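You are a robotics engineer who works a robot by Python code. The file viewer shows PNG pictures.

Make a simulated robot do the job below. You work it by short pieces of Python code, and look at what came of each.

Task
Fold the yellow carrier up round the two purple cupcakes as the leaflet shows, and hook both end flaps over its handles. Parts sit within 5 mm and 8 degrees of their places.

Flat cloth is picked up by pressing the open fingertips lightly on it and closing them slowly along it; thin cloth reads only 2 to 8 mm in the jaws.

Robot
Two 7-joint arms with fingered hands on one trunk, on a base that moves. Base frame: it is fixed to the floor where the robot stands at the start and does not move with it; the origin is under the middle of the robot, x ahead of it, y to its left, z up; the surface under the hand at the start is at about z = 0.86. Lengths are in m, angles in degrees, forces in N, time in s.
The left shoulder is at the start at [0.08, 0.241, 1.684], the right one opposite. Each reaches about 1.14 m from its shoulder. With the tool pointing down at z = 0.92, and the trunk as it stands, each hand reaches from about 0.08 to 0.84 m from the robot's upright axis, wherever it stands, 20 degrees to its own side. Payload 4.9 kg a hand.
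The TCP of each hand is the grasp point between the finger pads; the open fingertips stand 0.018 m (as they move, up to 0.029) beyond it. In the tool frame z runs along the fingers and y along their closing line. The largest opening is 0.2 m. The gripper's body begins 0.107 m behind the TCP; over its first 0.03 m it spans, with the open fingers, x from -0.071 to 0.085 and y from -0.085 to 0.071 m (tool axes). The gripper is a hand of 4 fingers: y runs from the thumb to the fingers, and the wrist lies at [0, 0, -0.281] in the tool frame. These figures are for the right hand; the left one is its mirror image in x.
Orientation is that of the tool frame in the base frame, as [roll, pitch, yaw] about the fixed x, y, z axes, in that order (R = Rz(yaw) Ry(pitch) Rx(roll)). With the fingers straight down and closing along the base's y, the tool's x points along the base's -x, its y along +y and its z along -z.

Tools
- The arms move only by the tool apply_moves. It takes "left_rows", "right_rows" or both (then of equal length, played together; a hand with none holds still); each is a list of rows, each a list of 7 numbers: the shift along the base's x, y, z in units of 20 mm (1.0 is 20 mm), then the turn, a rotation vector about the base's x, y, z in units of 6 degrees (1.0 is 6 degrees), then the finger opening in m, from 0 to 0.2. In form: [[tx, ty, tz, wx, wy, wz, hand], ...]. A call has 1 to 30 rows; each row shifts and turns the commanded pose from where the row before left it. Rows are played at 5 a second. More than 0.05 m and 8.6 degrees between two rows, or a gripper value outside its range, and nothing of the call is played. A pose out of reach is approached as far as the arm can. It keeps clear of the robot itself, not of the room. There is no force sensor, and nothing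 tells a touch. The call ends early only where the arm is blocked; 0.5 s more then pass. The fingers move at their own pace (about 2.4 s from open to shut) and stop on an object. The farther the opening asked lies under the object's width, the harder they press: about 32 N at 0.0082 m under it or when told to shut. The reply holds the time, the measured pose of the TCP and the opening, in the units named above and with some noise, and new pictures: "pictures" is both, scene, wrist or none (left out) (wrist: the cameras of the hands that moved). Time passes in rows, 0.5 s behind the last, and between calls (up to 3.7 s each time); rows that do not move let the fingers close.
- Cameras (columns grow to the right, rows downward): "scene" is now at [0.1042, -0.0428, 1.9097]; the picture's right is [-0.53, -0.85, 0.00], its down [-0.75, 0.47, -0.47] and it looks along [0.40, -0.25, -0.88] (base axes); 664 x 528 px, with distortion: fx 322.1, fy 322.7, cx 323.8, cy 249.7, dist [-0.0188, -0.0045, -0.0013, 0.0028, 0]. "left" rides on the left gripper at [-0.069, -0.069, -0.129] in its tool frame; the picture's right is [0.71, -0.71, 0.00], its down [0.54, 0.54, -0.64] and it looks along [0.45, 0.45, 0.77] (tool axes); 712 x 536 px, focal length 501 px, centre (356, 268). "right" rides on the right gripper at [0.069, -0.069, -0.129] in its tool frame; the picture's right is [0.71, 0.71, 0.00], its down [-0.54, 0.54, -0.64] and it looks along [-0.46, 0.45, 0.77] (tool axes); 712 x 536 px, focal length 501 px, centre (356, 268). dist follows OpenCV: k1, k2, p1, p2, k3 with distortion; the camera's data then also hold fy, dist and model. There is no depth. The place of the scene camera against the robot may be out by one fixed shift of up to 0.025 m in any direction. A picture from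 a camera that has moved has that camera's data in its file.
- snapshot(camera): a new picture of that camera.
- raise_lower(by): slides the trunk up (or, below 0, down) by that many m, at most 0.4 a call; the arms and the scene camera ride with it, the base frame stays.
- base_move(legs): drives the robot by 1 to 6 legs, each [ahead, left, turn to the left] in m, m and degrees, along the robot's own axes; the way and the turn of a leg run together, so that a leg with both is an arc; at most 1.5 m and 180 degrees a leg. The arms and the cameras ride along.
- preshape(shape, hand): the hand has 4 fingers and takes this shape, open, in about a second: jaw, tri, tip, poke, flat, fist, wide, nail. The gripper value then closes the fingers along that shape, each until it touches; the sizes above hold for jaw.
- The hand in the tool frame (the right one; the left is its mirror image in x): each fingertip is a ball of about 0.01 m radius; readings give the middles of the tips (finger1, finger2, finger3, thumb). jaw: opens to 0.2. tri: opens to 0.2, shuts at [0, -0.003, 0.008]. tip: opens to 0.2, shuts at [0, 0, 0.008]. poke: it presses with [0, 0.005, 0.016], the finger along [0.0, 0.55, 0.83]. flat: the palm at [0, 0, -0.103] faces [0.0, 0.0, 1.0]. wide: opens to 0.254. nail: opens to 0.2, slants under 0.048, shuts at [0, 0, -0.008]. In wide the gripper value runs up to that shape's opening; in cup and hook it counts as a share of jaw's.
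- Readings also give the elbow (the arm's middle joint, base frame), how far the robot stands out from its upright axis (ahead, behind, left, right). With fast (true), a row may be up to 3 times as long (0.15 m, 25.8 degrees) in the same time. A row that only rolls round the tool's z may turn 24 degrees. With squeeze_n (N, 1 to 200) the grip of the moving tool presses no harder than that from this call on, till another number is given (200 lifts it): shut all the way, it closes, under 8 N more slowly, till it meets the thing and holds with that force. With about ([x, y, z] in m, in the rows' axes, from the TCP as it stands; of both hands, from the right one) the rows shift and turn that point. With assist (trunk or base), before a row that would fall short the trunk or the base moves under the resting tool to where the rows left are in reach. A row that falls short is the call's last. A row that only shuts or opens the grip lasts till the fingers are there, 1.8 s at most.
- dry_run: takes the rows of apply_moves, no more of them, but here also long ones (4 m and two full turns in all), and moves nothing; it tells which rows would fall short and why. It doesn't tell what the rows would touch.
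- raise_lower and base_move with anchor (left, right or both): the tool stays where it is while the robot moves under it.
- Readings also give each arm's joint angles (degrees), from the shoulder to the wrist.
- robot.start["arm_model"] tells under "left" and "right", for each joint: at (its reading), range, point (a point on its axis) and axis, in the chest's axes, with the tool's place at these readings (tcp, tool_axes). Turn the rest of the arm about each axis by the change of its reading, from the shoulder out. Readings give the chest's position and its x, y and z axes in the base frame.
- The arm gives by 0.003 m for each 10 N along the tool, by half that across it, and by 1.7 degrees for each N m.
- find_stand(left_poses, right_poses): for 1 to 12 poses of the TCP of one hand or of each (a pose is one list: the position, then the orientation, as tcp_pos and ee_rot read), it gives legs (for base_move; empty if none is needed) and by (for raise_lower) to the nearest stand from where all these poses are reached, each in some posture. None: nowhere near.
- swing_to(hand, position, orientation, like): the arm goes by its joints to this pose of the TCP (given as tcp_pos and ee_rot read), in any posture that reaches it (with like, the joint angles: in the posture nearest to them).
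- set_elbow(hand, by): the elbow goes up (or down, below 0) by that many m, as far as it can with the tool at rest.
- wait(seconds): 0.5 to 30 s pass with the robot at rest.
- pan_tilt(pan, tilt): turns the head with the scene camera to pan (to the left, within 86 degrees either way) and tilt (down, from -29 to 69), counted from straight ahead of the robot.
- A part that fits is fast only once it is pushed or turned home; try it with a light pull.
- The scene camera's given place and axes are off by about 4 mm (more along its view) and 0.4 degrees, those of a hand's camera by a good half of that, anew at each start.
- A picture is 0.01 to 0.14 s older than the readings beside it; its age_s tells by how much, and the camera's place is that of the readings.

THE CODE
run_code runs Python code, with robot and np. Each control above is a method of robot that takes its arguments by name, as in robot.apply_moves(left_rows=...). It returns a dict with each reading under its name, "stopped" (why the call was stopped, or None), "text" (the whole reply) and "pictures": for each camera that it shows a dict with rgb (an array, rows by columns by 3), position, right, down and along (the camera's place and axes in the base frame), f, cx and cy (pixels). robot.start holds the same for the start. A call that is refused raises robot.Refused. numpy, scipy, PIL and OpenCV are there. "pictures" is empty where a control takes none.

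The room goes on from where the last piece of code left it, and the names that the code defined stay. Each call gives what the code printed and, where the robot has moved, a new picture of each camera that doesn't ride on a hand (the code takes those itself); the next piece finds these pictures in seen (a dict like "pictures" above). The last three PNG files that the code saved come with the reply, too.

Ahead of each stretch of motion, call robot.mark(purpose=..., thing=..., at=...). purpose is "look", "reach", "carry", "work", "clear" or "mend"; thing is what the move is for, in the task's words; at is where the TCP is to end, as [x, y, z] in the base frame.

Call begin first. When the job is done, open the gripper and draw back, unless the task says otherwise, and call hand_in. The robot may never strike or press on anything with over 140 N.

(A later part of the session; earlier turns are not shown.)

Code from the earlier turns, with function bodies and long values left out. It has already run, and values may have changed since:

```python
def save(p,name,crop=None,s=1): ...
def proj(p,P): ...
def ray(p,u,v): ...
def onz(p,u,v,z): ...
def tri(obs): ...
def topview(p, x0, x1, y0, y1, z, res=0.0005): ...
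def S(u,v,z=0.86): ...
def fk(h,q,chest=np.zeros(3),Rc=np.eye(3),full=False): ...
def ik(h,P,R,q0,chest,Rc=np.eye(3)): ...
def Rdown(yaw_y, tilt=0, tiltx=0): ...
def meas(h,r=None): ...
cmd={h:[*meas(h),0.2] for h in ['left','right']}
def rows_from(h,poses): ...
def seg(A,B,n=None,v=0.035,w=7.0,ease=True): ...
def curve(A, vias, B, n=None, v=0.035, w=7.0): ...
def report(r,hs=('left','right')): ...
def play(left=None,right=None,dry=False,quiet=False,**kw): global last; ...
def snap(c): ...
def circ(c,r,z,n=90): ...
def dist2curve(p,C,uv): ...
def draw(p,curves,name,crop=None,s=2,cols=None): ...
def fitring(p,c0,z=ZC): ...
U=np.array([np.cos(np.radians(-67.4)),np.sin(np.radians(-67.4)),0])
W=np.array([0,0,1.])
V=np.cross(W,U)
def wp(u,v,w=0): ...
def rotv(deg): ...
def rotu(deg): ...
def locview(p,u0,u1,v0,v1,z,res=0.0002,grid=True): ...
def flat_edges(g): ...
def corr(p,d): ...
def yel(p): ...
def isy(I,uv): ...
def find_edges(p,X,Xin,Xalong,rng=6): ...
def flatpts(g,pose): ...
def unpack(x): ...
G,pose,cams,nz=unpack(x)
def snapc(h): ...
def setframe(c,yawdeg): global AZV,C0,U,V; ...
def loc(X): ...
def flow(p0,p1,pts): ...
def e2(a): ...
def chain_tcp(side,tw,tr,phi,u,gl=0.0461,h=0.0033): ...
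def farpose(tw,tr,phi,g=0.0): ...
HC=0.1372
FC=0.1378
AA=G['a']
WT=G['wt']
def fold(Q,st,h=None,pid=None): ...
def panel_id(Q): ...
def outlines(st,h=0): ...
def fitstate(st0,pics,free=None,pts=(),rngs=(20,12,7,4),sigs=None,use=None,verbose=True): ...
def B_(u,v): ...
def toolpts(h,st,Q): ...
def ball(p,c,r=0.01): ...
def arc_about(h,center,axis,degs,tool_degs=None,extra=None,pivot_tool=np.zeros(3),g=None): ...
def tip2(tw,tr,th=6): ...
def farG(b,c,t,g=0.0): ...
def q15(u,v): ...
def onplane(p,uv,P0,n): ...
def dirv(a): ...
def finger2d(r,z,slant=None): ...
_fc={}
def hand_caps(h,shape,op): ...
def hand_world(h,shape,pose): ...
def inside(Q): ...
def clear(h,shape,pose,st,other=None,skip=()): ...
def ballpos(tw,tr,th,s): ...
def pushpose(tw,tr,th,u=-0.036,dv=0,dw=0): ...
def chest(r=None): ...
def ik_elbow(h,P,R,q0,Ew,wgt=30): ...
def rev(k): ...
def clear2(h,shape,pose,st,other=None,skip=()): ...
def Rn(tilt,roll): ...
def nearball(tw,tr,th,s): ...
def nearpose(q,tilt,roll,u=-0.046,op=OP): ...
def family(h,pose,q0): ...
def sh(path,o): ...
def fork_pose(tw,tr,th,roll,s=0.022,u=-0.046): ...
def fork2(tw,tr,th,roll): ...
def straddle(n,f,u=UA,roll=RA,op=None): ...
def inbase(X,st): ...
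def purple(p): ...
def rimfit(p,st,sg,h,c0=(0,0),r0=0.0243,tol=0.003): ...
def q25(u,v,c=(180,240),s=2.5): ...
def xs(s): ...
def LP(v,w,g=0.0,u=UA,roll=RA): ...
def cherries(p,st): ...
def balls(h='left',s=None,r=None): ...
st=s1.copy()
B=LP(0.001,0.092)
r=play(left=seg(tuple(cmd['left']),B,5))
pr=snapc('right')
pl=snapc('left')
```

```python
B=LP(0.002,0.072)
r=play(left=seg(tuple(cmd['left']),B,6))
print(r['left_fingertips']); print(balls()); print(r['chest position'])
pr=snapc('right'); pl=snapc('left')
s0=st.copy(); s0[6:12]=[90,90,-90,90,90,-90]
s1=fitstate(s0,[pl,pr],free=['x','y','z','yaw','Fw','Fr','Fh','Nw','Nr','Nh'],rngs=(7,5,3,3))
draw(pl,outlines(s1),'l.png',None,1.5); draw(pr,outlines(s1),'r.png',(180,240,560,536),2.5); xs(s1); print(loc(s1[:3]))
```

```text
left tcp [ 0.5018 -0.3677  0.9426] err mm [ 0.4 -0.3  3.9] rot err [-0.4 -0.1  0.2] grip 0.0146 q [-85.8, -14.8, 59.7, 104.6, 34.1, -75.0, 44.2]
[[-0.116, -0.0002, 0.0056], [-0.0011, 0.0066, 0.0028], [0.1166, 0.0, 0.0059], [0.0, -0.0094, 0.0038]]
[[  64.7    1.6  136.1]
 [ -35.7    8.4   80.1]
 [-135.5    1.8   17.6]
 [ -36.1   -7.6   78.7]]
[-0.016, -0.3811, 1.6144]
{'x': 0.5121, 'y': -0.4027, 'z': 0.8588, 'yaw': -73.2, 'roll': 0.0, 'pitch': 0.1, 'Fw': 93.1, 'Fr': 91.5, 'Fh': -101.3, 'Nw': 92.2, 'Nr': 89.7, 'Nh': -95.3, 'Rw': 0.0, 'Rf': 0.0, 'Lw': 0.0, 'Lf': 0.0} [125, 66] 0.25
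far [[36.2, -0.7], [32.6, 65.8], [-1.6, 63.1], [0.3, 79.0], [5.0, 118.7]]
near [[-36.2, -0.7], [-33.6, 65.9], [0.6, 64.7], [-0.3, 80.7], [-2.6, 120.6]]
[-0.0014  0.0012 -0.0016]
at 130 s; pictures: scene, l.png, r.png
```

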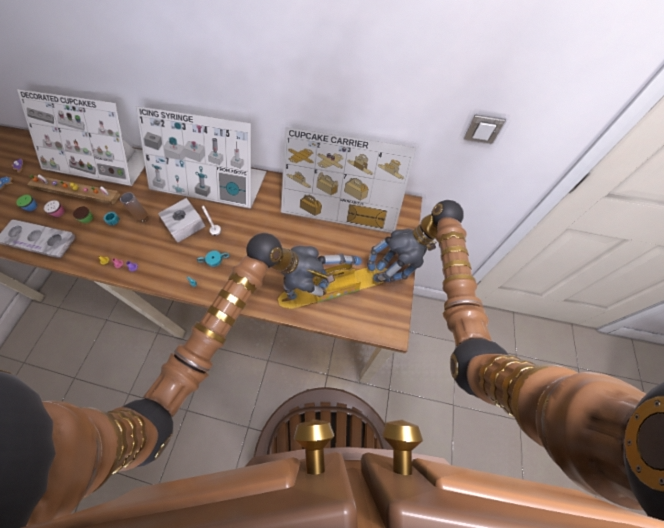

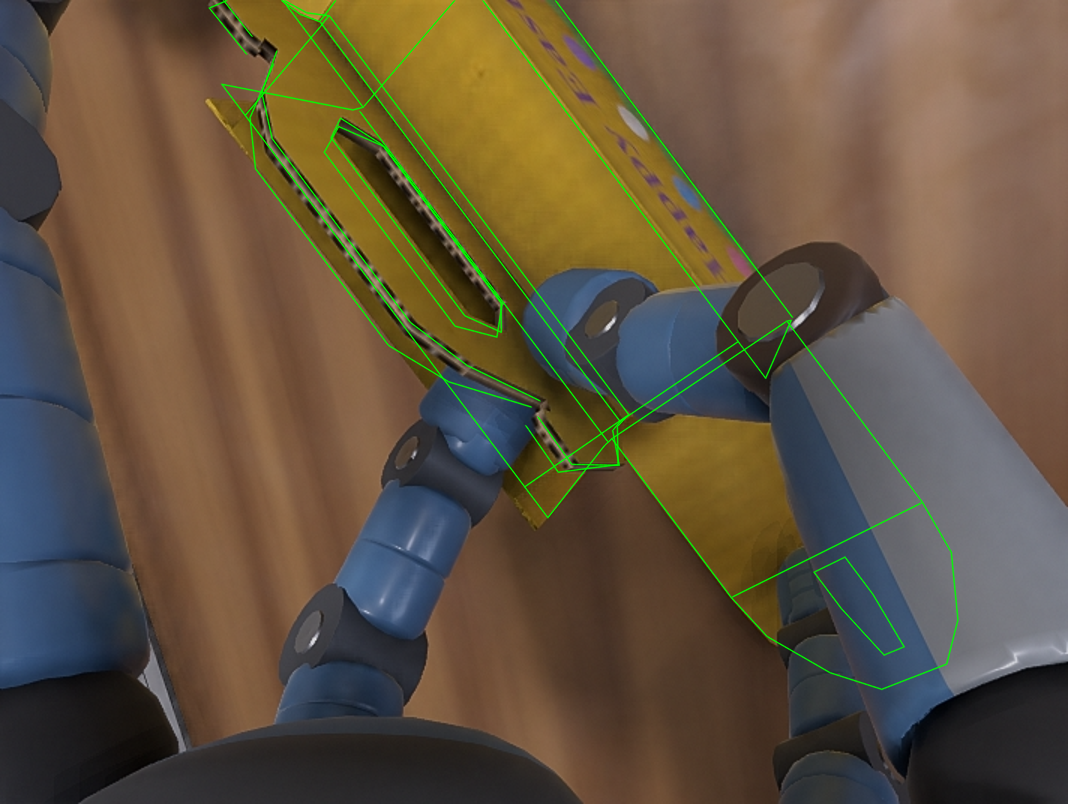

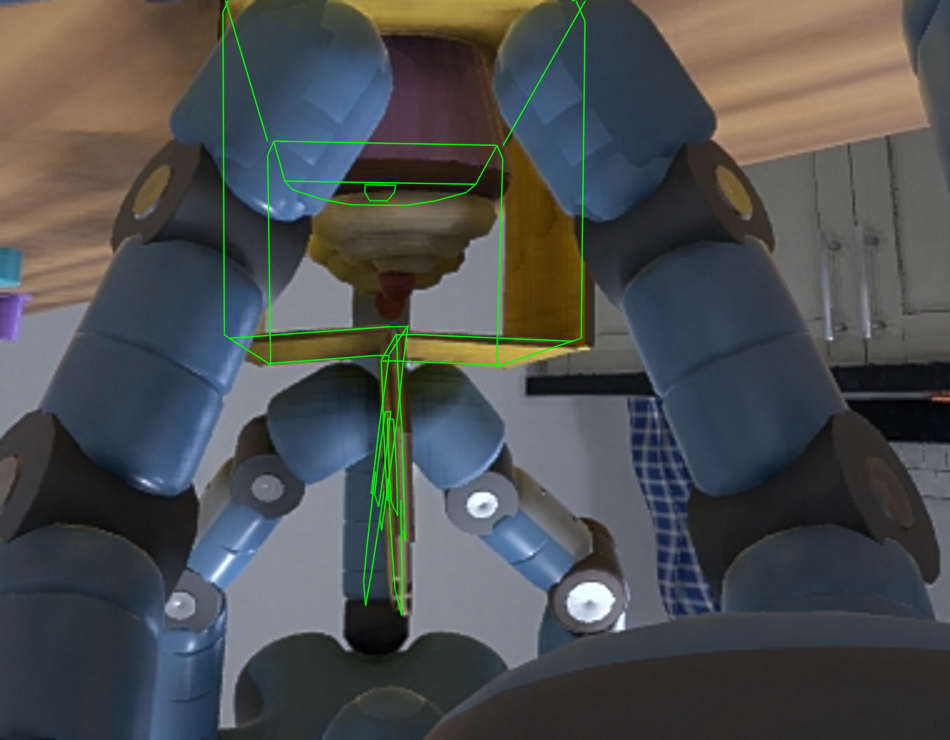

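```python
pr=snapc('right'); pl=snapc('left')
pts=[(pl,(-G['nu'],-G['nv']),q15(547,405)),(pl,(-G['e2u'],-G['e2v']),q15(574,464)),(pl,(-G['e1u'],-G['e1v']),q15(621,465)),(pl,(AA,WT),q15(209,100)),(pl,(-AA,WT),q15(538,527)),(pl,(G['e2u'],G['e2v']),q15(211,7)),(pl,(-G['e2u'],G['e2v']),q15(568,468)),
     (pr,(AA,-WT),q25(592,347)),(pr,(G['ru'],HC),q25(398,337)),(pr,(G['ru'],-HC),q25(405,337)),(pr,(G['h2u'],G['h2v']),q25(397,612)),(pr,(G['h2u'],-G['h2v']),q25(407,612))]
s0=st.copy(); s0[6:12]=[90,93,-93,90,93,-93]
s1=fitstate(s0,[pl,pr],free=['x','y','z','yaw','Fw','Fr','Fh','Nw','Nr','Nh'],pts=pts,rngs=(1,2,2))
draw(pl,outlines(s1),'l.png',None,1.5); draw(pr,outlines(s1),'r.png',(180,240,560,536),2.5); xs(s1); print(loc(s1[:3]))
Rh=cmd['right'][1]; M=np.c_[U,V,W]; print((M.T@Rh).round(3)); print(balls('right'))
print({h:[(j['range']) for j in robot.start['arm_model'][h]['joints']] if 'joints' in robot.start['arm_model'][h] else robot.start['arm_model'][h].keys() for h in ('left','right')})
```

```text
{'x': 0.5114, 'y': -0.4023, 'z': 0.8605, 'yaw': -73.1, 'roll': 0.0, 'pitch': 0.1, 'Fw': 89.6, 'Fr': 95.8, 'Fh': -93.1, 'Nw': 91.2, 'Nr': 92.2, 'Nh': -95.6, 'Rw': 0.0, 'Rf': 0.0, 'Lw': 0.0, 'Lf': 0.0} [90, 30] 0.24
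[[-2.1, -2.7], [1.1, 0.8], [2.4, -0.0], [1.0, -2.9], [-0.4, 0.7], [0.0, -4.8], [-0.9, 1.7], [-1.5, 0.0], [-4.0, -2.2], [-0.5, 0.3], [-2.9, 0.1], [-1.6, 2.4]]
far [[36.2, -0.7], [36.6, 65.9], [2.5, 62.7], [1.8, 78.7], [0.2, 118.7]]
near [[-36.2, -0.7], [-34.8, 65.9], [-0.6, 63.9], [-1.1, 79.9], [-2.6, 119.8]]
[-0.002   0.0007  0.0001]
[[ 0.619 -0.537 -0.573]
 [-0.672 -0.739 -0.033]
 [-0.406  0.406 -0.819]]
[[164.2 -16.8  11.4]
 [135.6 -19.1  31.7]
 [133.8  15.9  32.1]
 [162.1  17.3  13.8]]
{'left': dict_keys(['at', 'range', 'point', 'axis', 'slides', 'tcp', 'tool_axes']), 'right': dict_keys(['at', 'range', 'point', 'axis', 'slides', 'tcp', 'tool_axes'])}
at 130 s; pictures: l.png, r.png
```

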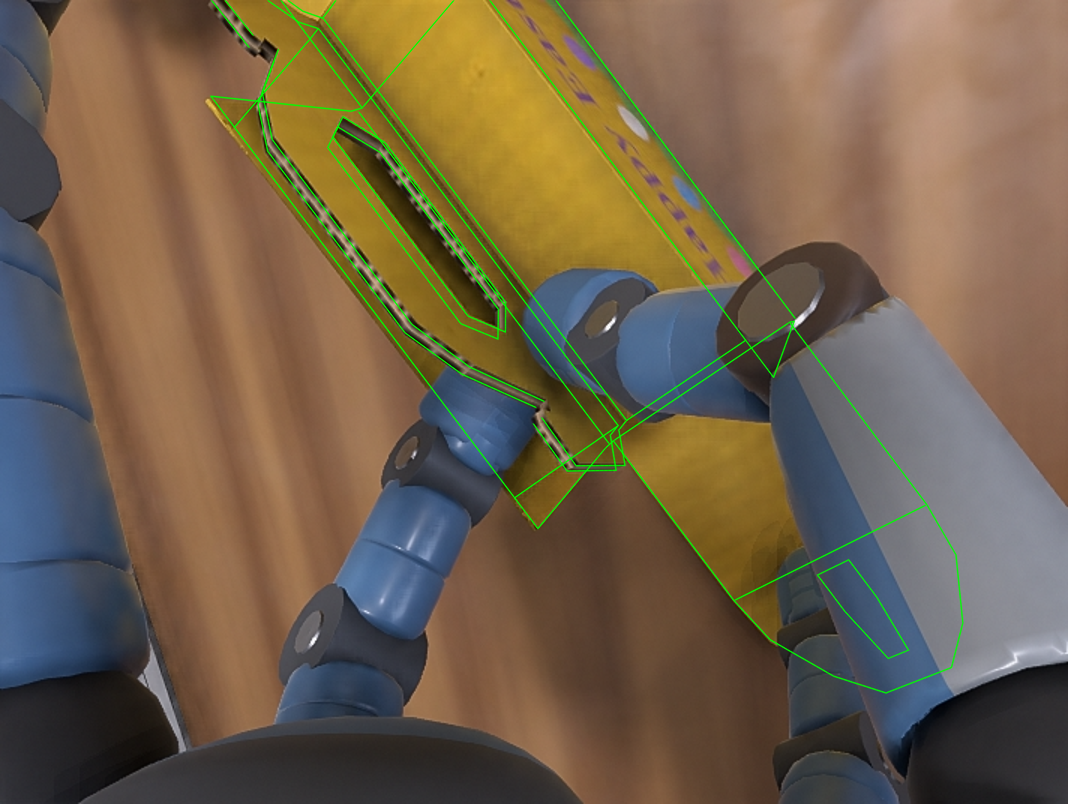

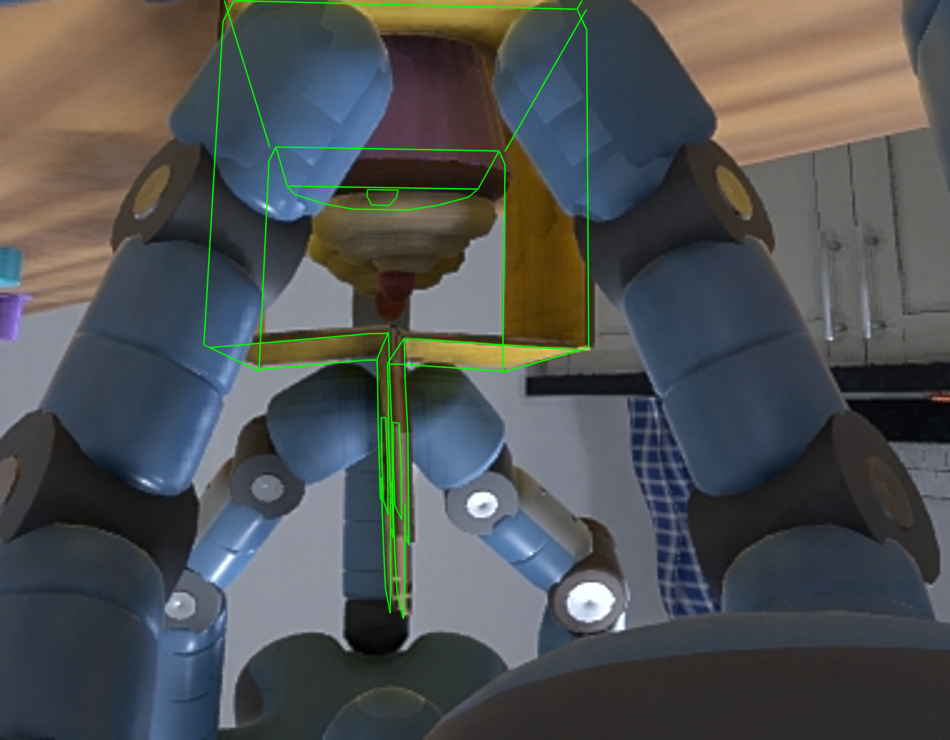

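```python
st=s1.copy(); st[5]=0; st[6:12]=[90.3,94,-94.3,90.3,94,-94.3]
Pl=cmd['left'][0].copy(); Rl=cmd['left'][1].copy()
setframe(np.array([st[0],st[1],0.8604]),st[3]); print(loc(Pl), balls())
_hc0=hand_caps
def hand_caps(h,shape,op):
    if shape!='tipc': return _hc0(h,shape,op)
    key=(h,shape)
    if key in _fc: return _fc[key]
    sx=1 if h=='right' else -1; out=[]
    for k,d in enumerate([(sx,0),(0,1),(-sx,0),(0,-1)]):
        q=finger2d(0.116,0.006) if k in (0,2) else finger2d(0.009,0.0035)
        X=np.c_[q[:,0]*d[0],q[:,0]*d[1],q[:,1]]
        for i in range(3):
            for s in np.linspace(0,1,6): out.append((*(X[i]+(X[i+1]-X[i])*s),[0.013,0.012,0.0105][i],k*10+i+(1 if (i==2 and s==1) else 0)))
    b=_hc0(h,'tip',0.0); _fc[key]=np.r_[np.array(out),b[b[:,4]>=50]]; return _fc[key]
def Rj(tau,side=1):
    t=np.radians(tau); z=-side*np.sin(t)*U-np.cos(t)*W; l=side*np.cos(t)*U-np.sin(t)*W
    y=(-l-V)/np.sqrt(2); return np.c_[np.cross(y,z),y,z],l
def JP(u,w,tau,op,side=1,v=0.0):
    R,l=Rj(tau,side); r=op/2+0.01
    return (wp(side*u,v,w)-l*r/np.sqrt(2)-R[:,2]*0.008,R,op)
def lo_on(tw,tf,s,lift=0.0,off=0.0108):
    H=np.array([AA,-0.00075+lift])+(FC-AA)*e2(tw); return H+s*e2(tw+tf)+off*e2(tw+tf-90)
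print(np.round(np.c_[U,V,W].T@Rj(35)[0],3))
Lm=meas('left'); othL=('left','tipc',(Lm[0],Lm[1],0))
for op,s,tau in ((0.05,0.022,52),(0.05,0.022,65),(0.05,0.022,80),(0.03,0.022,52),(0.03,0.022,65),(0.04,0.022,52),(0.056,0.02,52),(0.056,0.02,65)):
    res=[]
    for tw,tf in ((15,2),(30,5),(45,7),(60,8),(75,8),(90,8),(96,12),(96,22),(96,32)):
        s2=st.copy(); s2[12:14]=[tw,tf]; u,w=lo_on(tw,tf,s); o=clear2('right','jaw',JP(u,w,tau,op),s2,other=othL,skip=(3,33,2,32)); o2=clear2('right','jaw',JP(u,w,tau,op),s2,skip=(3,33,10,11,12,13,20,21,22,23))
        res.append((tw,tf,o['card'][0],o2['card'][0],o['hand'][0],o['table'][0]))
    print(op,s,tau,res)
```

```text
[-0.0363  0.0005  0.0783] [[  67.     1.4  136. ]
 [ -33.6    7.4   80.3]
 [-133.5    0.2   18. ]
 [ -33.9   -8.6   78.8]]
[[ 0.579 -0.579 -0.574]
 [-0.707 -0.707  0.   ]
 [-0.406  0.406 -0.819]]
0.05 0.022 52 [(15, 2, 11, 1, 77, 4), (30, 5, 15, 2, 60, 28), (45, 7, 19, 3, 41, 49), (60, 8, 22, 4, 20, 65), (75, 8, 17, 4, 5, 76), (90, 8, 14, 5, 8, 81), (96, 12, 13, 4, 11, 82), (96, 22, 15, 4, 12, 82), (96, 32, 15, 4, 13, 82)]
0.05 0.022 65 [(15, 2, 14, 2, 87, -13), (30, 5, 18, 3, 67, 11), (45, 7, 22, 4, 45, 32), (60, 8, 18, 4, 23, 48), (75, 8, 14, 5, 6, 59), (90, 8, 14, 4, 3, 64), (96, 12, 15, 4, 7, 65), (96, 22, 17, 4, 8, 65), (96, 32, 14, 3, 8, 65)]
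0.05 0.022 80 [(15, 2, 18, 3, 93, -22), (30, 5, 21, 4, 74, -22), (45, 7, 18, 4, 53, -10), (60, 8, 14, 5, 32, 7), (75, 8, 14, 4, 13, 18), (90, 8, 17, 4, 3, 23), (96, 12, 14, 3, 3, 24), (96, 22, 11, 3, 3, 24), (96, 32, 8, 2, 4, 23)]
0.03 0.022 52 [(15, 2, 7, 1, 88, 4), (30, 5, 13, 2, 69, 28), (45, 7, 12, 3, 49, 49), (60, 8, 9, 4, 28, 65), (75, 8, 3, 4, 8, 76), (90, 8, -2, 5, 3, 81), (96, 12, -2, 4, 7, 82), (96, 22, 0, 4, 8, 82), (96, 32, 4, 4, 8, 82)]
0.03 0.022 65 [(15, 2, 11, 2, 96, -20), (30, 5, 13, 3, 77, 4), (45, 7, 9, 4, 55, 25), (60, 8, 4, 4, 31, 42), (75, 8, -1, 5, 10, 53), (90, 8, -2, 4, 0, 58), (96, 12, 1, 4, 3, 58), (96, 22, 5, 4, 4, 59), (96, 32, 10, 3, 6, 58)]
0.04 0.022 52 [(15, 2, 9, 1, 82, 4), (30, 5, 14, 2, 64, 28), (45, 7, 18, 3, 45, 49), (60, 8, 15, 4, 24, 65), (75, 8, 10, 4, 6, 76), (90, 8, 6, 5, 6, 81), (96, 12, 6, 4, 10, 82), (96, 22, 7, 4, 10, 82), (96, 32, 10, 4, 10, 82)]
0.056 0.02 52 [(15, 2, 11, 0, 74, 3), (30, 5, 16, 2, 57, 27), (45, 7, 20, 3, 38, 47), (60, 8, 22, 4, 18, 63), (75, 8, 21, 4, 6, 74), (90, 8, 17, 5, 11, 79), (96, 12, 17, 4, 13, 80), (96, 22, 18, 4, 14, 80), (96, 32, 18, 4, 15, 80)]
0.056 0.02 65 [(15, 2, 15, 2, 83, -12), (30, 5, 19, 3, 63, 12), (45, 7, 22, 4, 42, 32), (60, 8, 22, 4, 22, 48), (75, 8, 18, 5, 7, 59), (90, 8, 17, 4, 5, 64), (96, 12, 18, 4, 8, 65), (96, 22, 17, 4, 9, 65), (96, 32, 14, 3, 9, 65)]
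at 130 s; pictures: none, as the robot has not moved
```

```python
OP=0.052; TAU=50
A=tuple(cmd['right']); Bq=JP(0.199,0.0135,TAU,OP)
via=[A[0]+W*0.014+U*0.004, Bq[0]+W*0.008]
pathR=curve(A,via,Bq,5)
LU=(Pl+W*0.054,Rl,0.0)
pathL=seg(tuple(cmd['left']),(Pl+W*0.012,Rl,0.0),4,ease=False)+seg((Pl+W*0.012,Rl,0.0),LU,6)
for p in pathR: print(np.round(loc(p[0])*1000,1),clear2('right','jaw',p,st))
play(left=pathL,right=pathR,dry=True)
```

```text
[160.6  -1.   30.3] {'card': (2, 3, 'Rflap'), 'cup': 76, 'leaf': 88, 'table': (4, 3)}
[167.1  -0.8  36. ] {'card': (6, 3, 'Rflap'), 'cup': 83, 'leaf': 84, 'table': (7, 3)}
[175.6  -0.5  40. ] {'card': (9, 33, 'Rflap'), 'cup': 92, 'leaf': 78, 'table': (10, 3)}
[184.1  -0.2  41.4] {'card': (12, 33, 'Rflap'), 'cup': 101, 'leaf': 80, 'table': (9, 3)}
[188.8   0.   38.1] {'card': (12, 33, 'Rflap'), 'cup': 105, 'leaf': 78, 'table': (5, 3)}
every row is in reach
left fingertips at the last pose, as now bent (base frame): [[0.531, -0.466, 1.046], [0.508, -0.367, 0.991], [0.472, -0.274, 0.93], [0.492, -0.371, 0.99]]
right fingertips at the last pose, as now bent (base frame): [[0.549, -0.592, 0.88], [0.543, -0.57, 0.907], [0.577, -0.56, 0.907], [0.583, -0.582, 0.881]]
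at 130 s; pictures: scene
```

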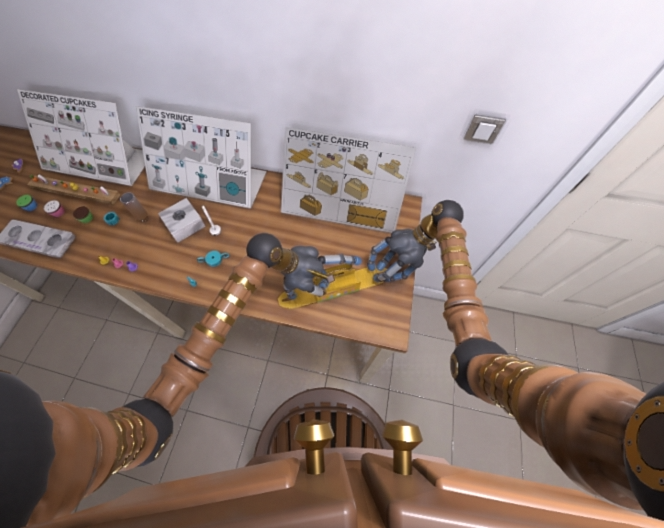

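```python
robot.mark(purpose='reach',thing='right end flap of the yellow carrier',at=Bq[0].tolist())
r=play(left=pathL,right=pathR)
print(balls(),balls('right'))
pr=snapc('right'); pl=snapc('left')
save(pr,'r.png',None,1.5); save(pl,'l.png',None,1.5)
```

```text
left tcp [ 0.5012 -0.3652  0.9933] err mm [-0.2  2.2  0.6] rot err [-0.   0.1  0. ] grip 0.014 q [-87.0, -14.8, 62.1, 111.4, 33.9, -81.7, 47.2]
right tcp [ 0.5645 -0.582   0.8992] err mm [-1.8  0.9  0.7] rot err [-0.2  0.1  0.1] grip 0.0511 q [26.4, 20.5, -16.0, 58.1, 48.8, -103.5, -163.9]
[[  64.8    1.3  186. ]
 [ -35.3    8.8  130.7]
 [-136.5    0.5   69.4]
 [ -36.5   -8.4  129.5]] [[197.1 -26.7  13.9]
 [165.3 -26.7  52.2]
 [165.2  24.4  53. ]
 [197.7  23.3  14.9]]
at 133 s; pictures: scene, r.png, l.png
```

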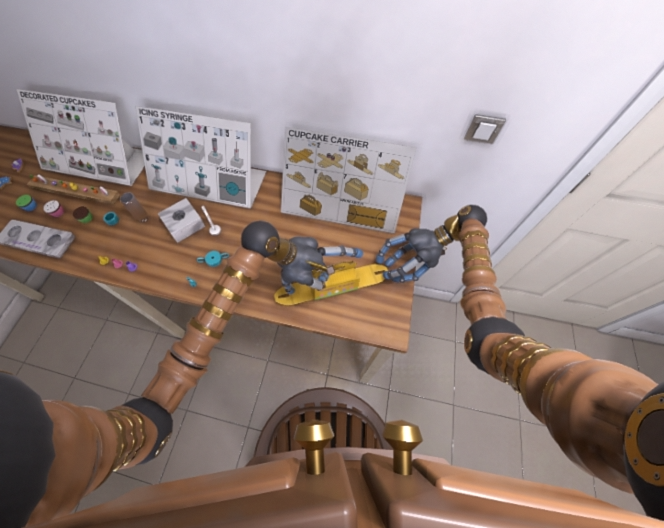

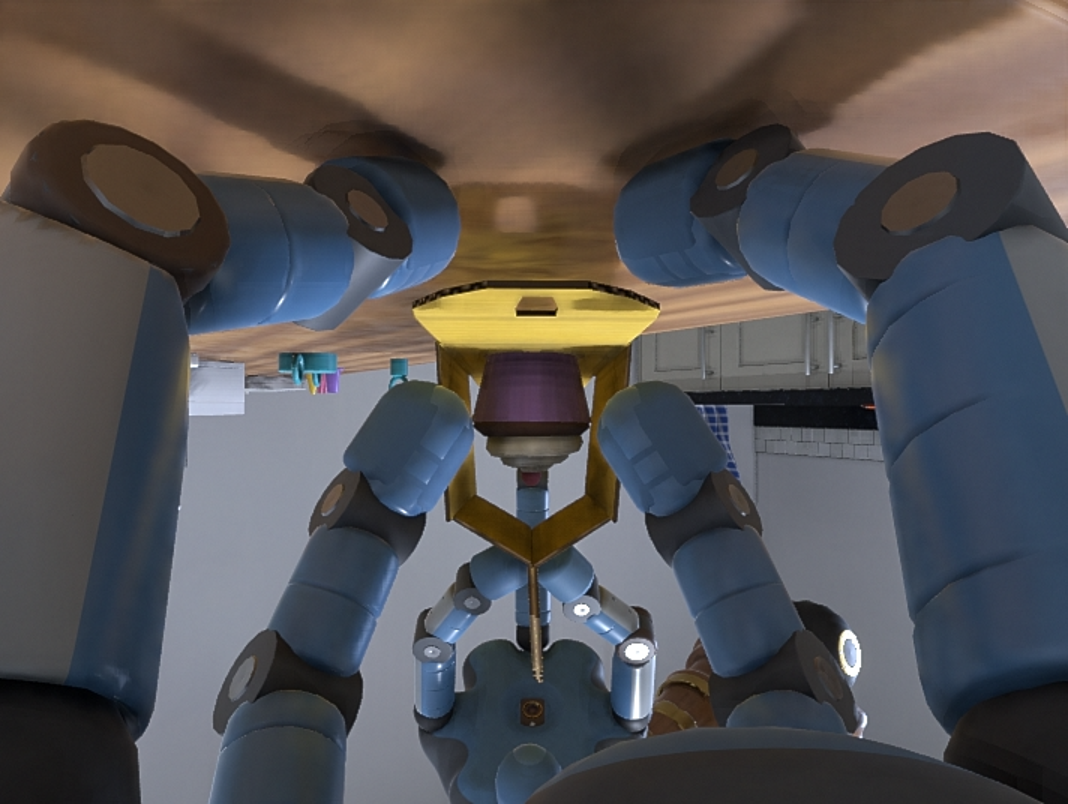

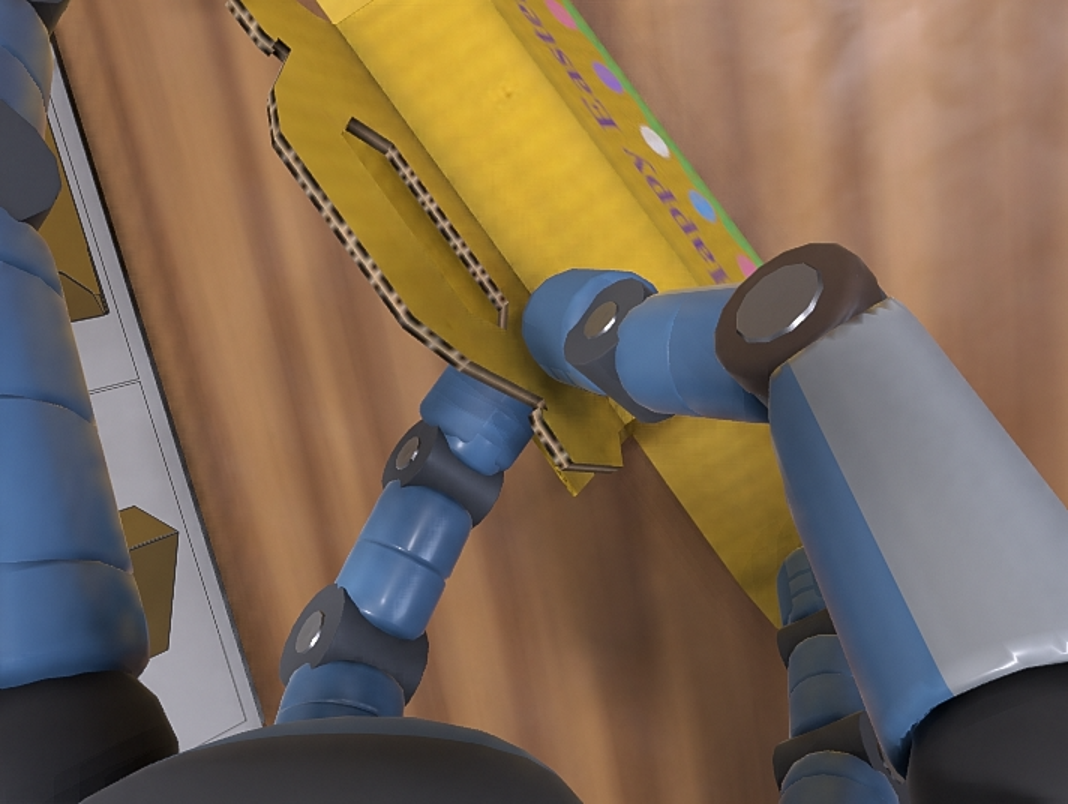

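```python
pr=snapc('right'); pl=snapc('left')
pts=[(pl,(-G['nu'],-G['nv']),q15(547,405)),(pl,(-G['e2u'],-G['e2v']),q15(572,464)),(pl,(-G['e1u'],-G['e1v']),q15(621,465)),(pl,(-AA,WT),q15(576,495)),(pl,(G['e2u'],G['e2v']),q15(229,6)),
     (pr,(AA,-WT),q15(616,520)),(pr,(AA,WT),q15(447,519)),(pr,(G['ru'],HC),q15(531,564)),(pr,(G['h2u'],G['h2v']),q15(537,681)),(pr,(G['f1u'],G['f1v']),q15(413,305)),(pr,(G['f1u'],-G['f1v']),q15(660,308)),(pr,(G['s1u'],G['s1v']),q15(516,315)),(pr,(G['s1u'],-G['s1v']),q15(557,316))]
s0=st.copy(); s0[2]+=0.032; s0[6:12]=[95,58,-63,95,58,-63]
s1=fitstate(s0,[pl,pr],free=['x','y','z','yaw','roll','pitch','Fw','Fr','Fh','Nw','Nr','Nh'],pts=pts,rngs=(1,2,2),sigs={'z':0.01,'pitch':5})
draw(pl,outlines(s1),'l.png',None,1.5); draw(pr,outlines(s1),'r.png',(230,150,490,480),3); xs(s1); print(loc(s1[:3]))
print(np.round([loc(x)*1000 for x in fold(np.array([[0.16,0],[0.187,0],[-0.187,0]]),s1)[0]],1))
```

```text
{'x': 0.5095, 'y': -0.3974, 'z': 0.8864, 'yaw': -73.9, 'roll': -0.7, 'pitch': 1.5, 'Fw': 95.0, 'Fr': 53.8, 'Fh': -54.4, 'Nw': 94.3, 'Nr': 71.6, 'Nh': -77.1, 'Rw': 0.0, 'Rf': 0.0, 'Lw': 0.0, 'Lf': 0.0} [72, 100] 0.36
[[-1.1, 0.6], [0.4, 1.2], [-0.3, 0.8], [0.7, -0.4], [-0.5, -1.3], [-1.2, 1.1], [1.0, 1.0], [-2.6, 0.0], [-1.2, -3.1], [-0.5, 0.4], [0.1, 0.2], [-0.2, -0.7], [-1.0, -1.1]]
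far [[36.2, -0.7], [30.4, 65.7], [1.0, 83.5], [-0.2, 99.4], [-3.3, 139.3]]
near [[-36.2, -0.7], [-31.1, 65.7], [2.1, 74.1], [1.8, 90.1], [1.0, 130.1]]
[-0.0052 -0.0004  0.026 ]
[[ 154.7   -2.6   21. ]
 [ 181.7   -2.9   20.3]
 [-192.1    2.1   30.2]]
at 133 s; pictures: l.png, r.png
```

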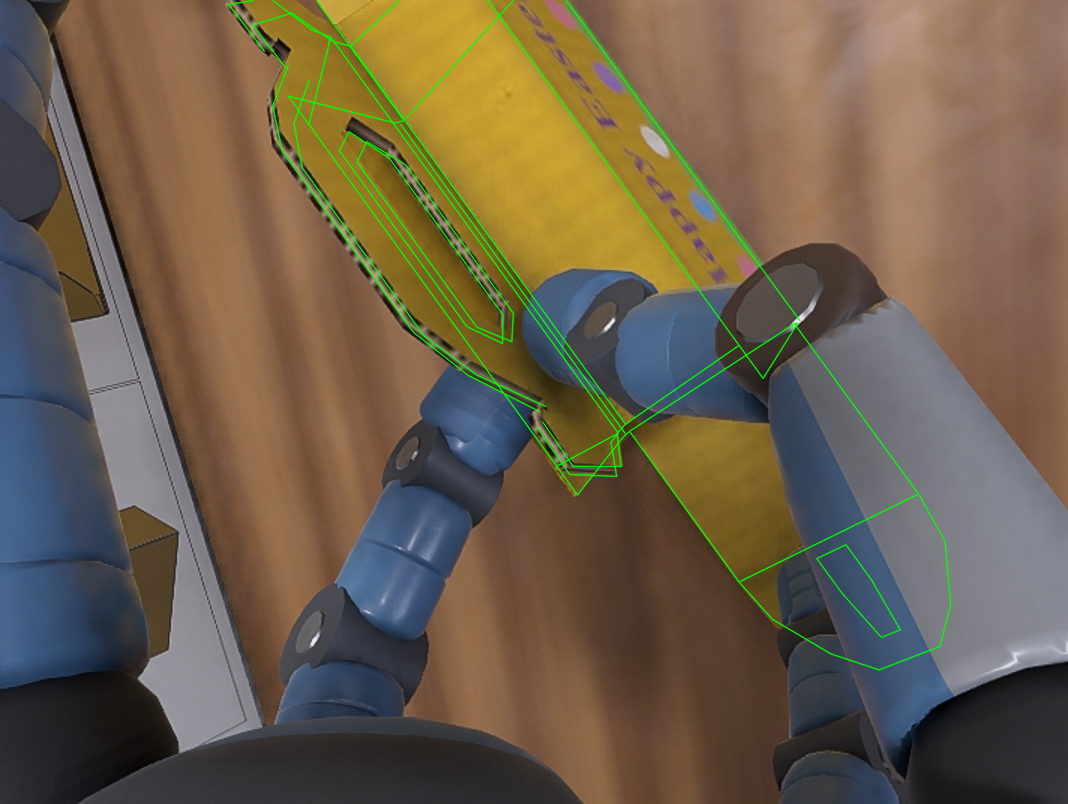

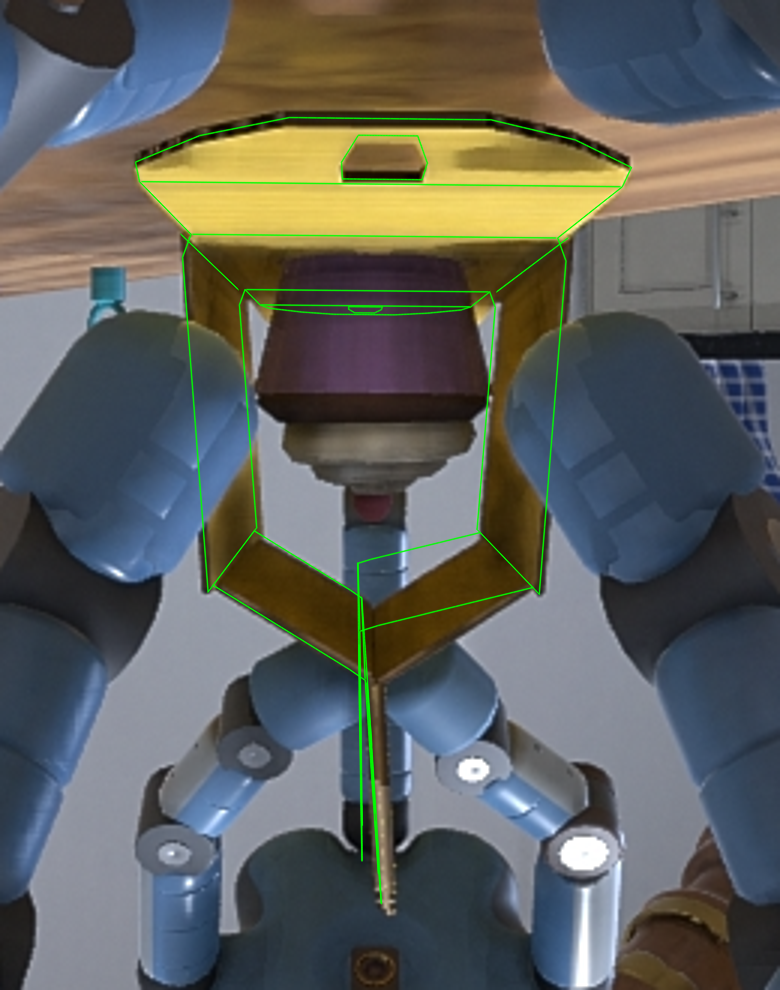

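```python
pts+= [(pr,(G['ru'],-HC),q15(535,564)),(pr,(G['h2u'],-G['h2v']),q15(542,681)),(pl,(-G['o1u'],-G['o1v']),q15(506,305)),(pl,(G['o1u'],-G['o1v']),q15(392,150)),(pr,(G['f3u'],G['f3v']),q15(488,283)),(pr,(G['f3u'],-G['f3v']),q15(590,284))]
s0=st.copy(); s0[2]+=0.030; s0[6:12]=[95,55,-60,95,55,-60]
s1=fitstate(s0,[pl,pr],free=['x','y','z','yaw','roll','pitch','Fw','Fr','Fh','Nw','Nr','Nh','Rw'],pts=pts,rngs=(1,2,2),sigs={'z':0.01,'pitch':5,'Rw':1,'Fr':3,'Nr':3,'Fh':3,'Nh':3})
draw(pl,outlines(s1),'l.png',None,1.5); draw(pr,outlines(s1),'r.png',(230,150,490,480),3); xs(s1); print(loc(s1[:3]),loc(pr['position']))
print(np.round([loc(x)*1000 for x in fold(np.array([[0.16,0],[0.187,0],[-0.187,0]]),s1)[0]],1))
```

```text
{'x': 0.5088, 'y': -0.3971, 'z': 0.8872, 'yaw': -73.6, 'roll': -0.6, 'pitch': 2.3, 'Fw': 94.7, 'Fr': 55.8, 'Fh': -57.6, 'Nw': 94.8, 'Nr': 53.8, 'Nh': -61.9, 'Rw': 0.9, 'Rf': 0.0, 'Lw': 0.0, 'Lf': 0.0} [94, 105] 0.29
[[-3.3, -2.1], [-0.0, 1.2], [0.4, 2.7], [-0.2, 0.0], [-1.6, -2.9], [-1.5, 0.7], [0.9, 0.8], [-1.7, -1.3], [-2.3, -2.8], [-0.5, 0.5], [-0.2, 0.1], [-0.3, -0.7], [-1.1, -1.1], [-0.5, 0.4], [-1.6, -1.3], [0.3, -0.3], [-0.0, -2.5], [0.2, 0.5], [-0.8, 0.5]]
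far [[36.2, -0.7], [30.7, 65.7], [0.9, 82.6], [0.1, 98.6], [-2.0, 138.5]]
near [[-36.2, -0.7], [-30.6, 65.7], [-1.3, 83.6], [-2.3, 99.6], [-4.6, 139.5]]
[-0.0057 -0.001   0.0268] [ 0.3459 -0.001   0.0467]
[[ 154.2   -2.5   21. ]
 [ 181.2   -2.7   20.3]
 [-192.5    0.7   33.6]]
at 133 s; pictures: l.png, r.png
```

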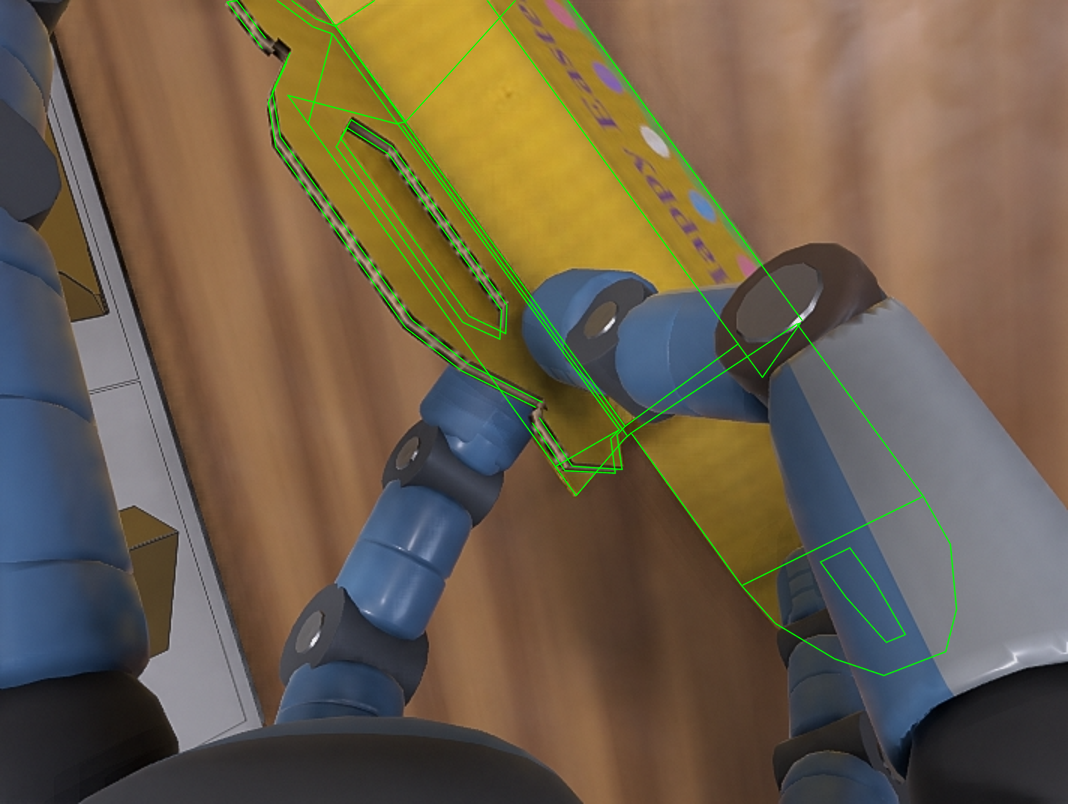

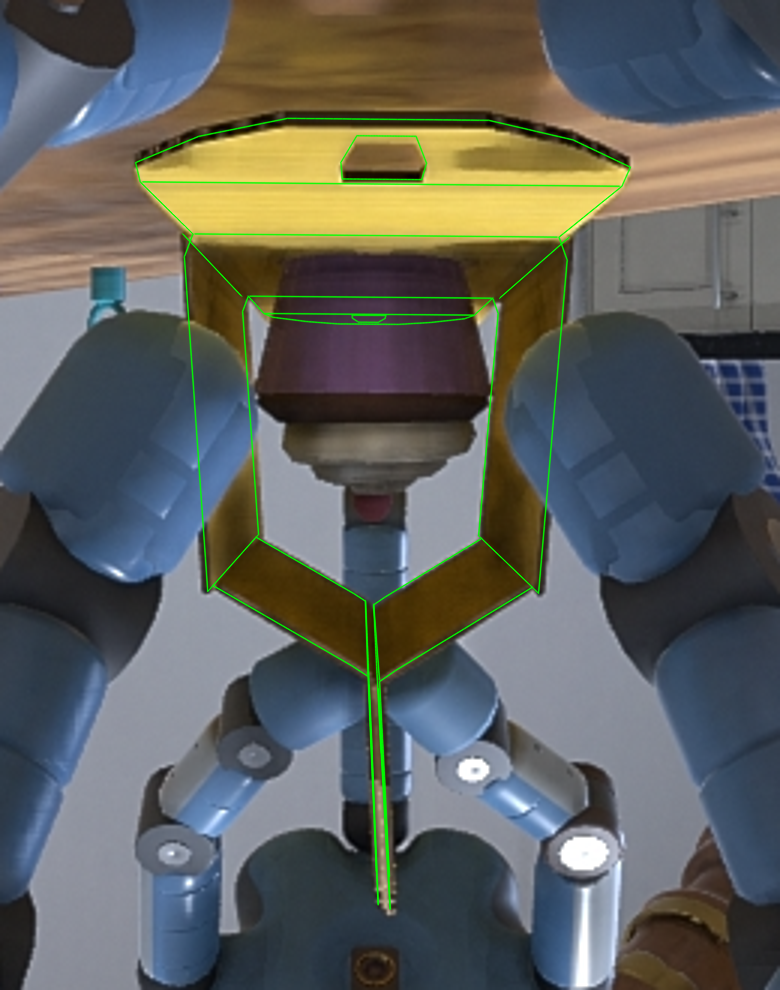

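```python
LU2=(Pl+W*0.066,Rl,0.0); LD=(Pl-W*0.001,Rl,0.0)
Bi=JP(0.157,0.0125,TAU,OP,v=0.0)
A=tuple(cmd['right'])
pathL=seg(tuple(cmd['left']),LU2,3)+[LU2]*4
pathR=[A]*2+seg(A,Bi,5)
pathL+=seg(LU2,(Pl+W*0.028,Rl,0.0),4)+seg((Pl+W*0.028,Rl,0.0),LD,6)
robot.mark(purpose='reach',thing='right end flap of the yellow carrier',at=Bi[0].tolist())
r=play(left=pathL,right=pathR)
print(balls(),balls('right'))
pr=snapc('right'); pl=snapc('left')
s0=st.copy(); s0[12:14]=[15,2]
s1=fitstate(s0,[pl,pr],free=['x','y','yaw','Rw'],rngs=(6,4,3))
draw(pl,outlines(s1),'l.png',None,1.5); draw(pr,outlines(s1),'r.png',None,1.5); print(loc(s1[:3]))
```

```text
left tcp [ 0.5021 -0.3681  0.9409] err mm [ 0.7 -0.7  3.2] rot err [-0.3 -0.   0.2] grip 0.0147 q [-85.9, -15.2, 59.3, 104.7, 34.3, -74.6, 44.6]
right tcp [ 0.5531 -0.541   0.8985] err mm [-1.   1.7  1. ] rot err [-0.2  0.1  0.1] grip 0.0511 q [24.2, 17.2, -16.4, 62.6, 49.4, -102.2, -160.6]
[[  67.6    1.7  134.1]
 [ -31.8    8.8   78.4]
 [-133.1    0.1   16.5]
 [ -33.7   -8.    78.2]] [[154.6 -25.7  13.2]
 [122.7 -25.7  51.5]
 [122.6  25.4  52.3]
 [155.2  24.3  14.2]]
{'x': 0.5121, 'y': -0.4024, 'z': 0.8605, 'yaw': -73.6, 'roll': 0.0, 'pitch': 0.0, 'Fw': 90.3, 'Fr': 94.0, 'Fh': -94.3, 'Nw': 90.3, 'Nr': 94.0, 'Nh': -94.3, 'Rw': 15.0, 'Rf': 2.0, 'Lw': 0.0, 'Lf': 0.0} [70, 0] 0.25
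[0.0003 0.0006 0.0001]
at 137 s; pictures: scene, l.png, r.png
```

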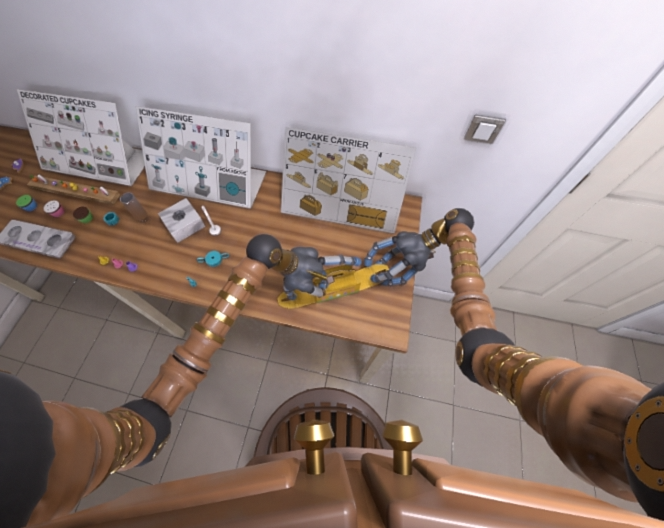

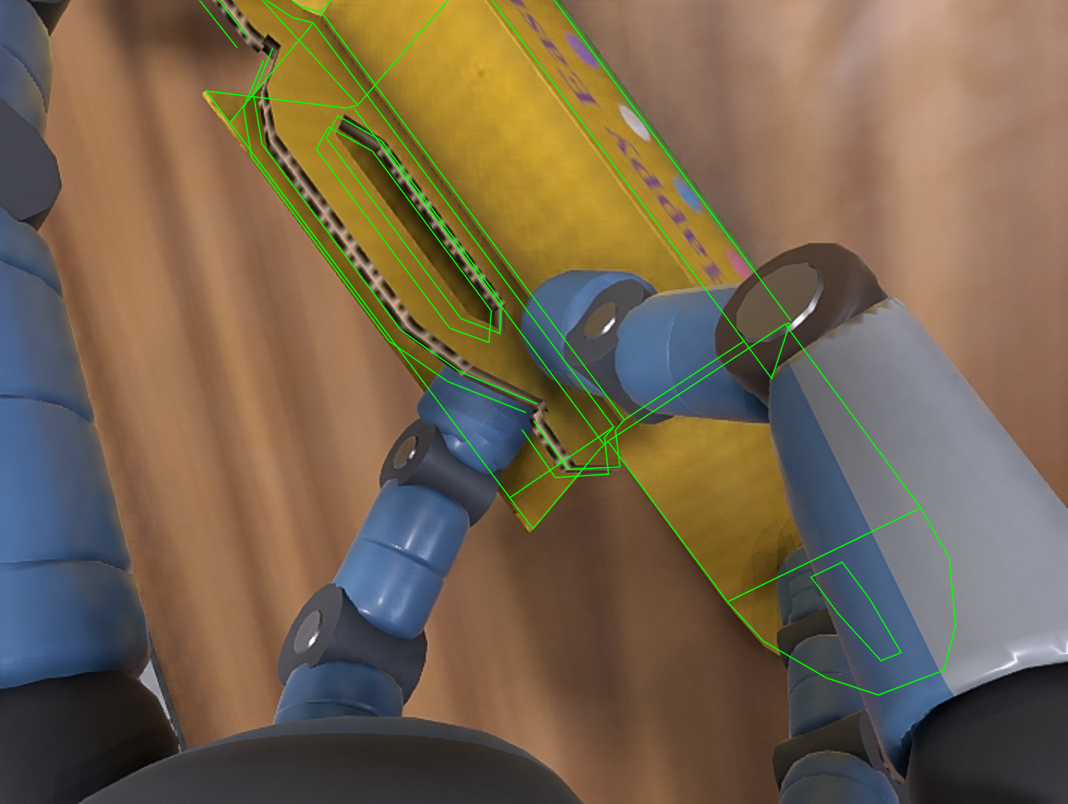

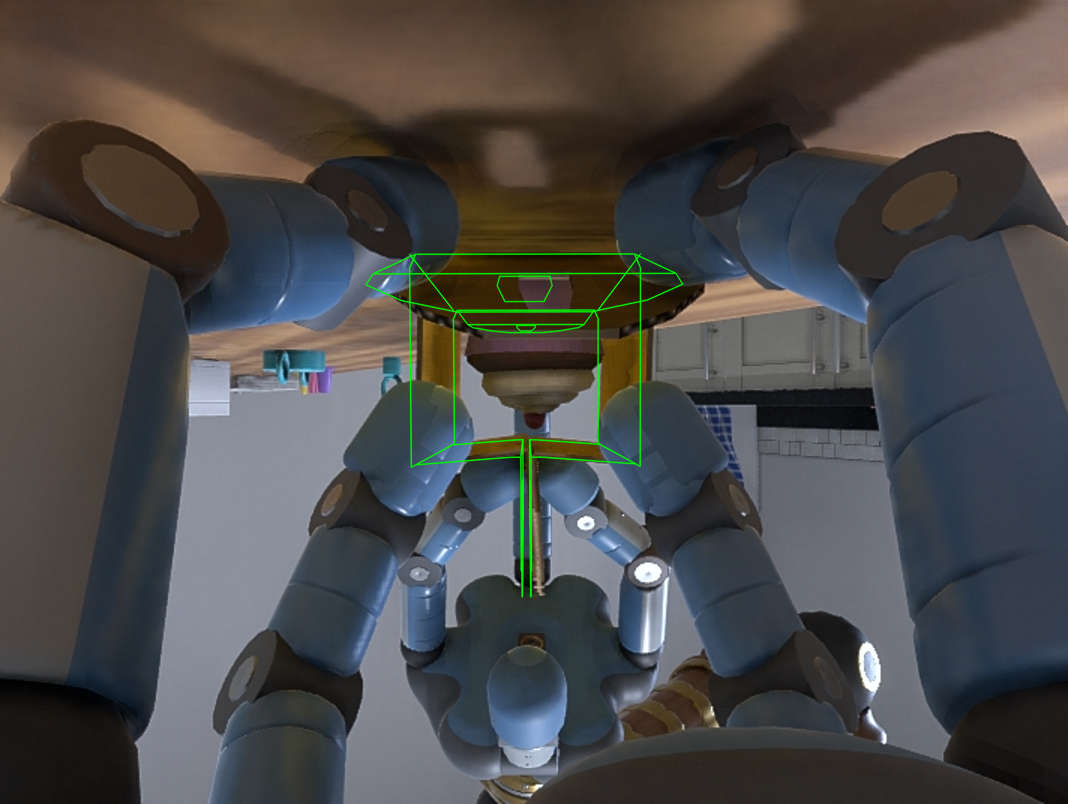

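```python
pr=snapc('right'); pl=snapc('left')
save(pr,'r.png',(240,150,490,410),4); 
```

```text
at 137 s; pictures: r.png
```

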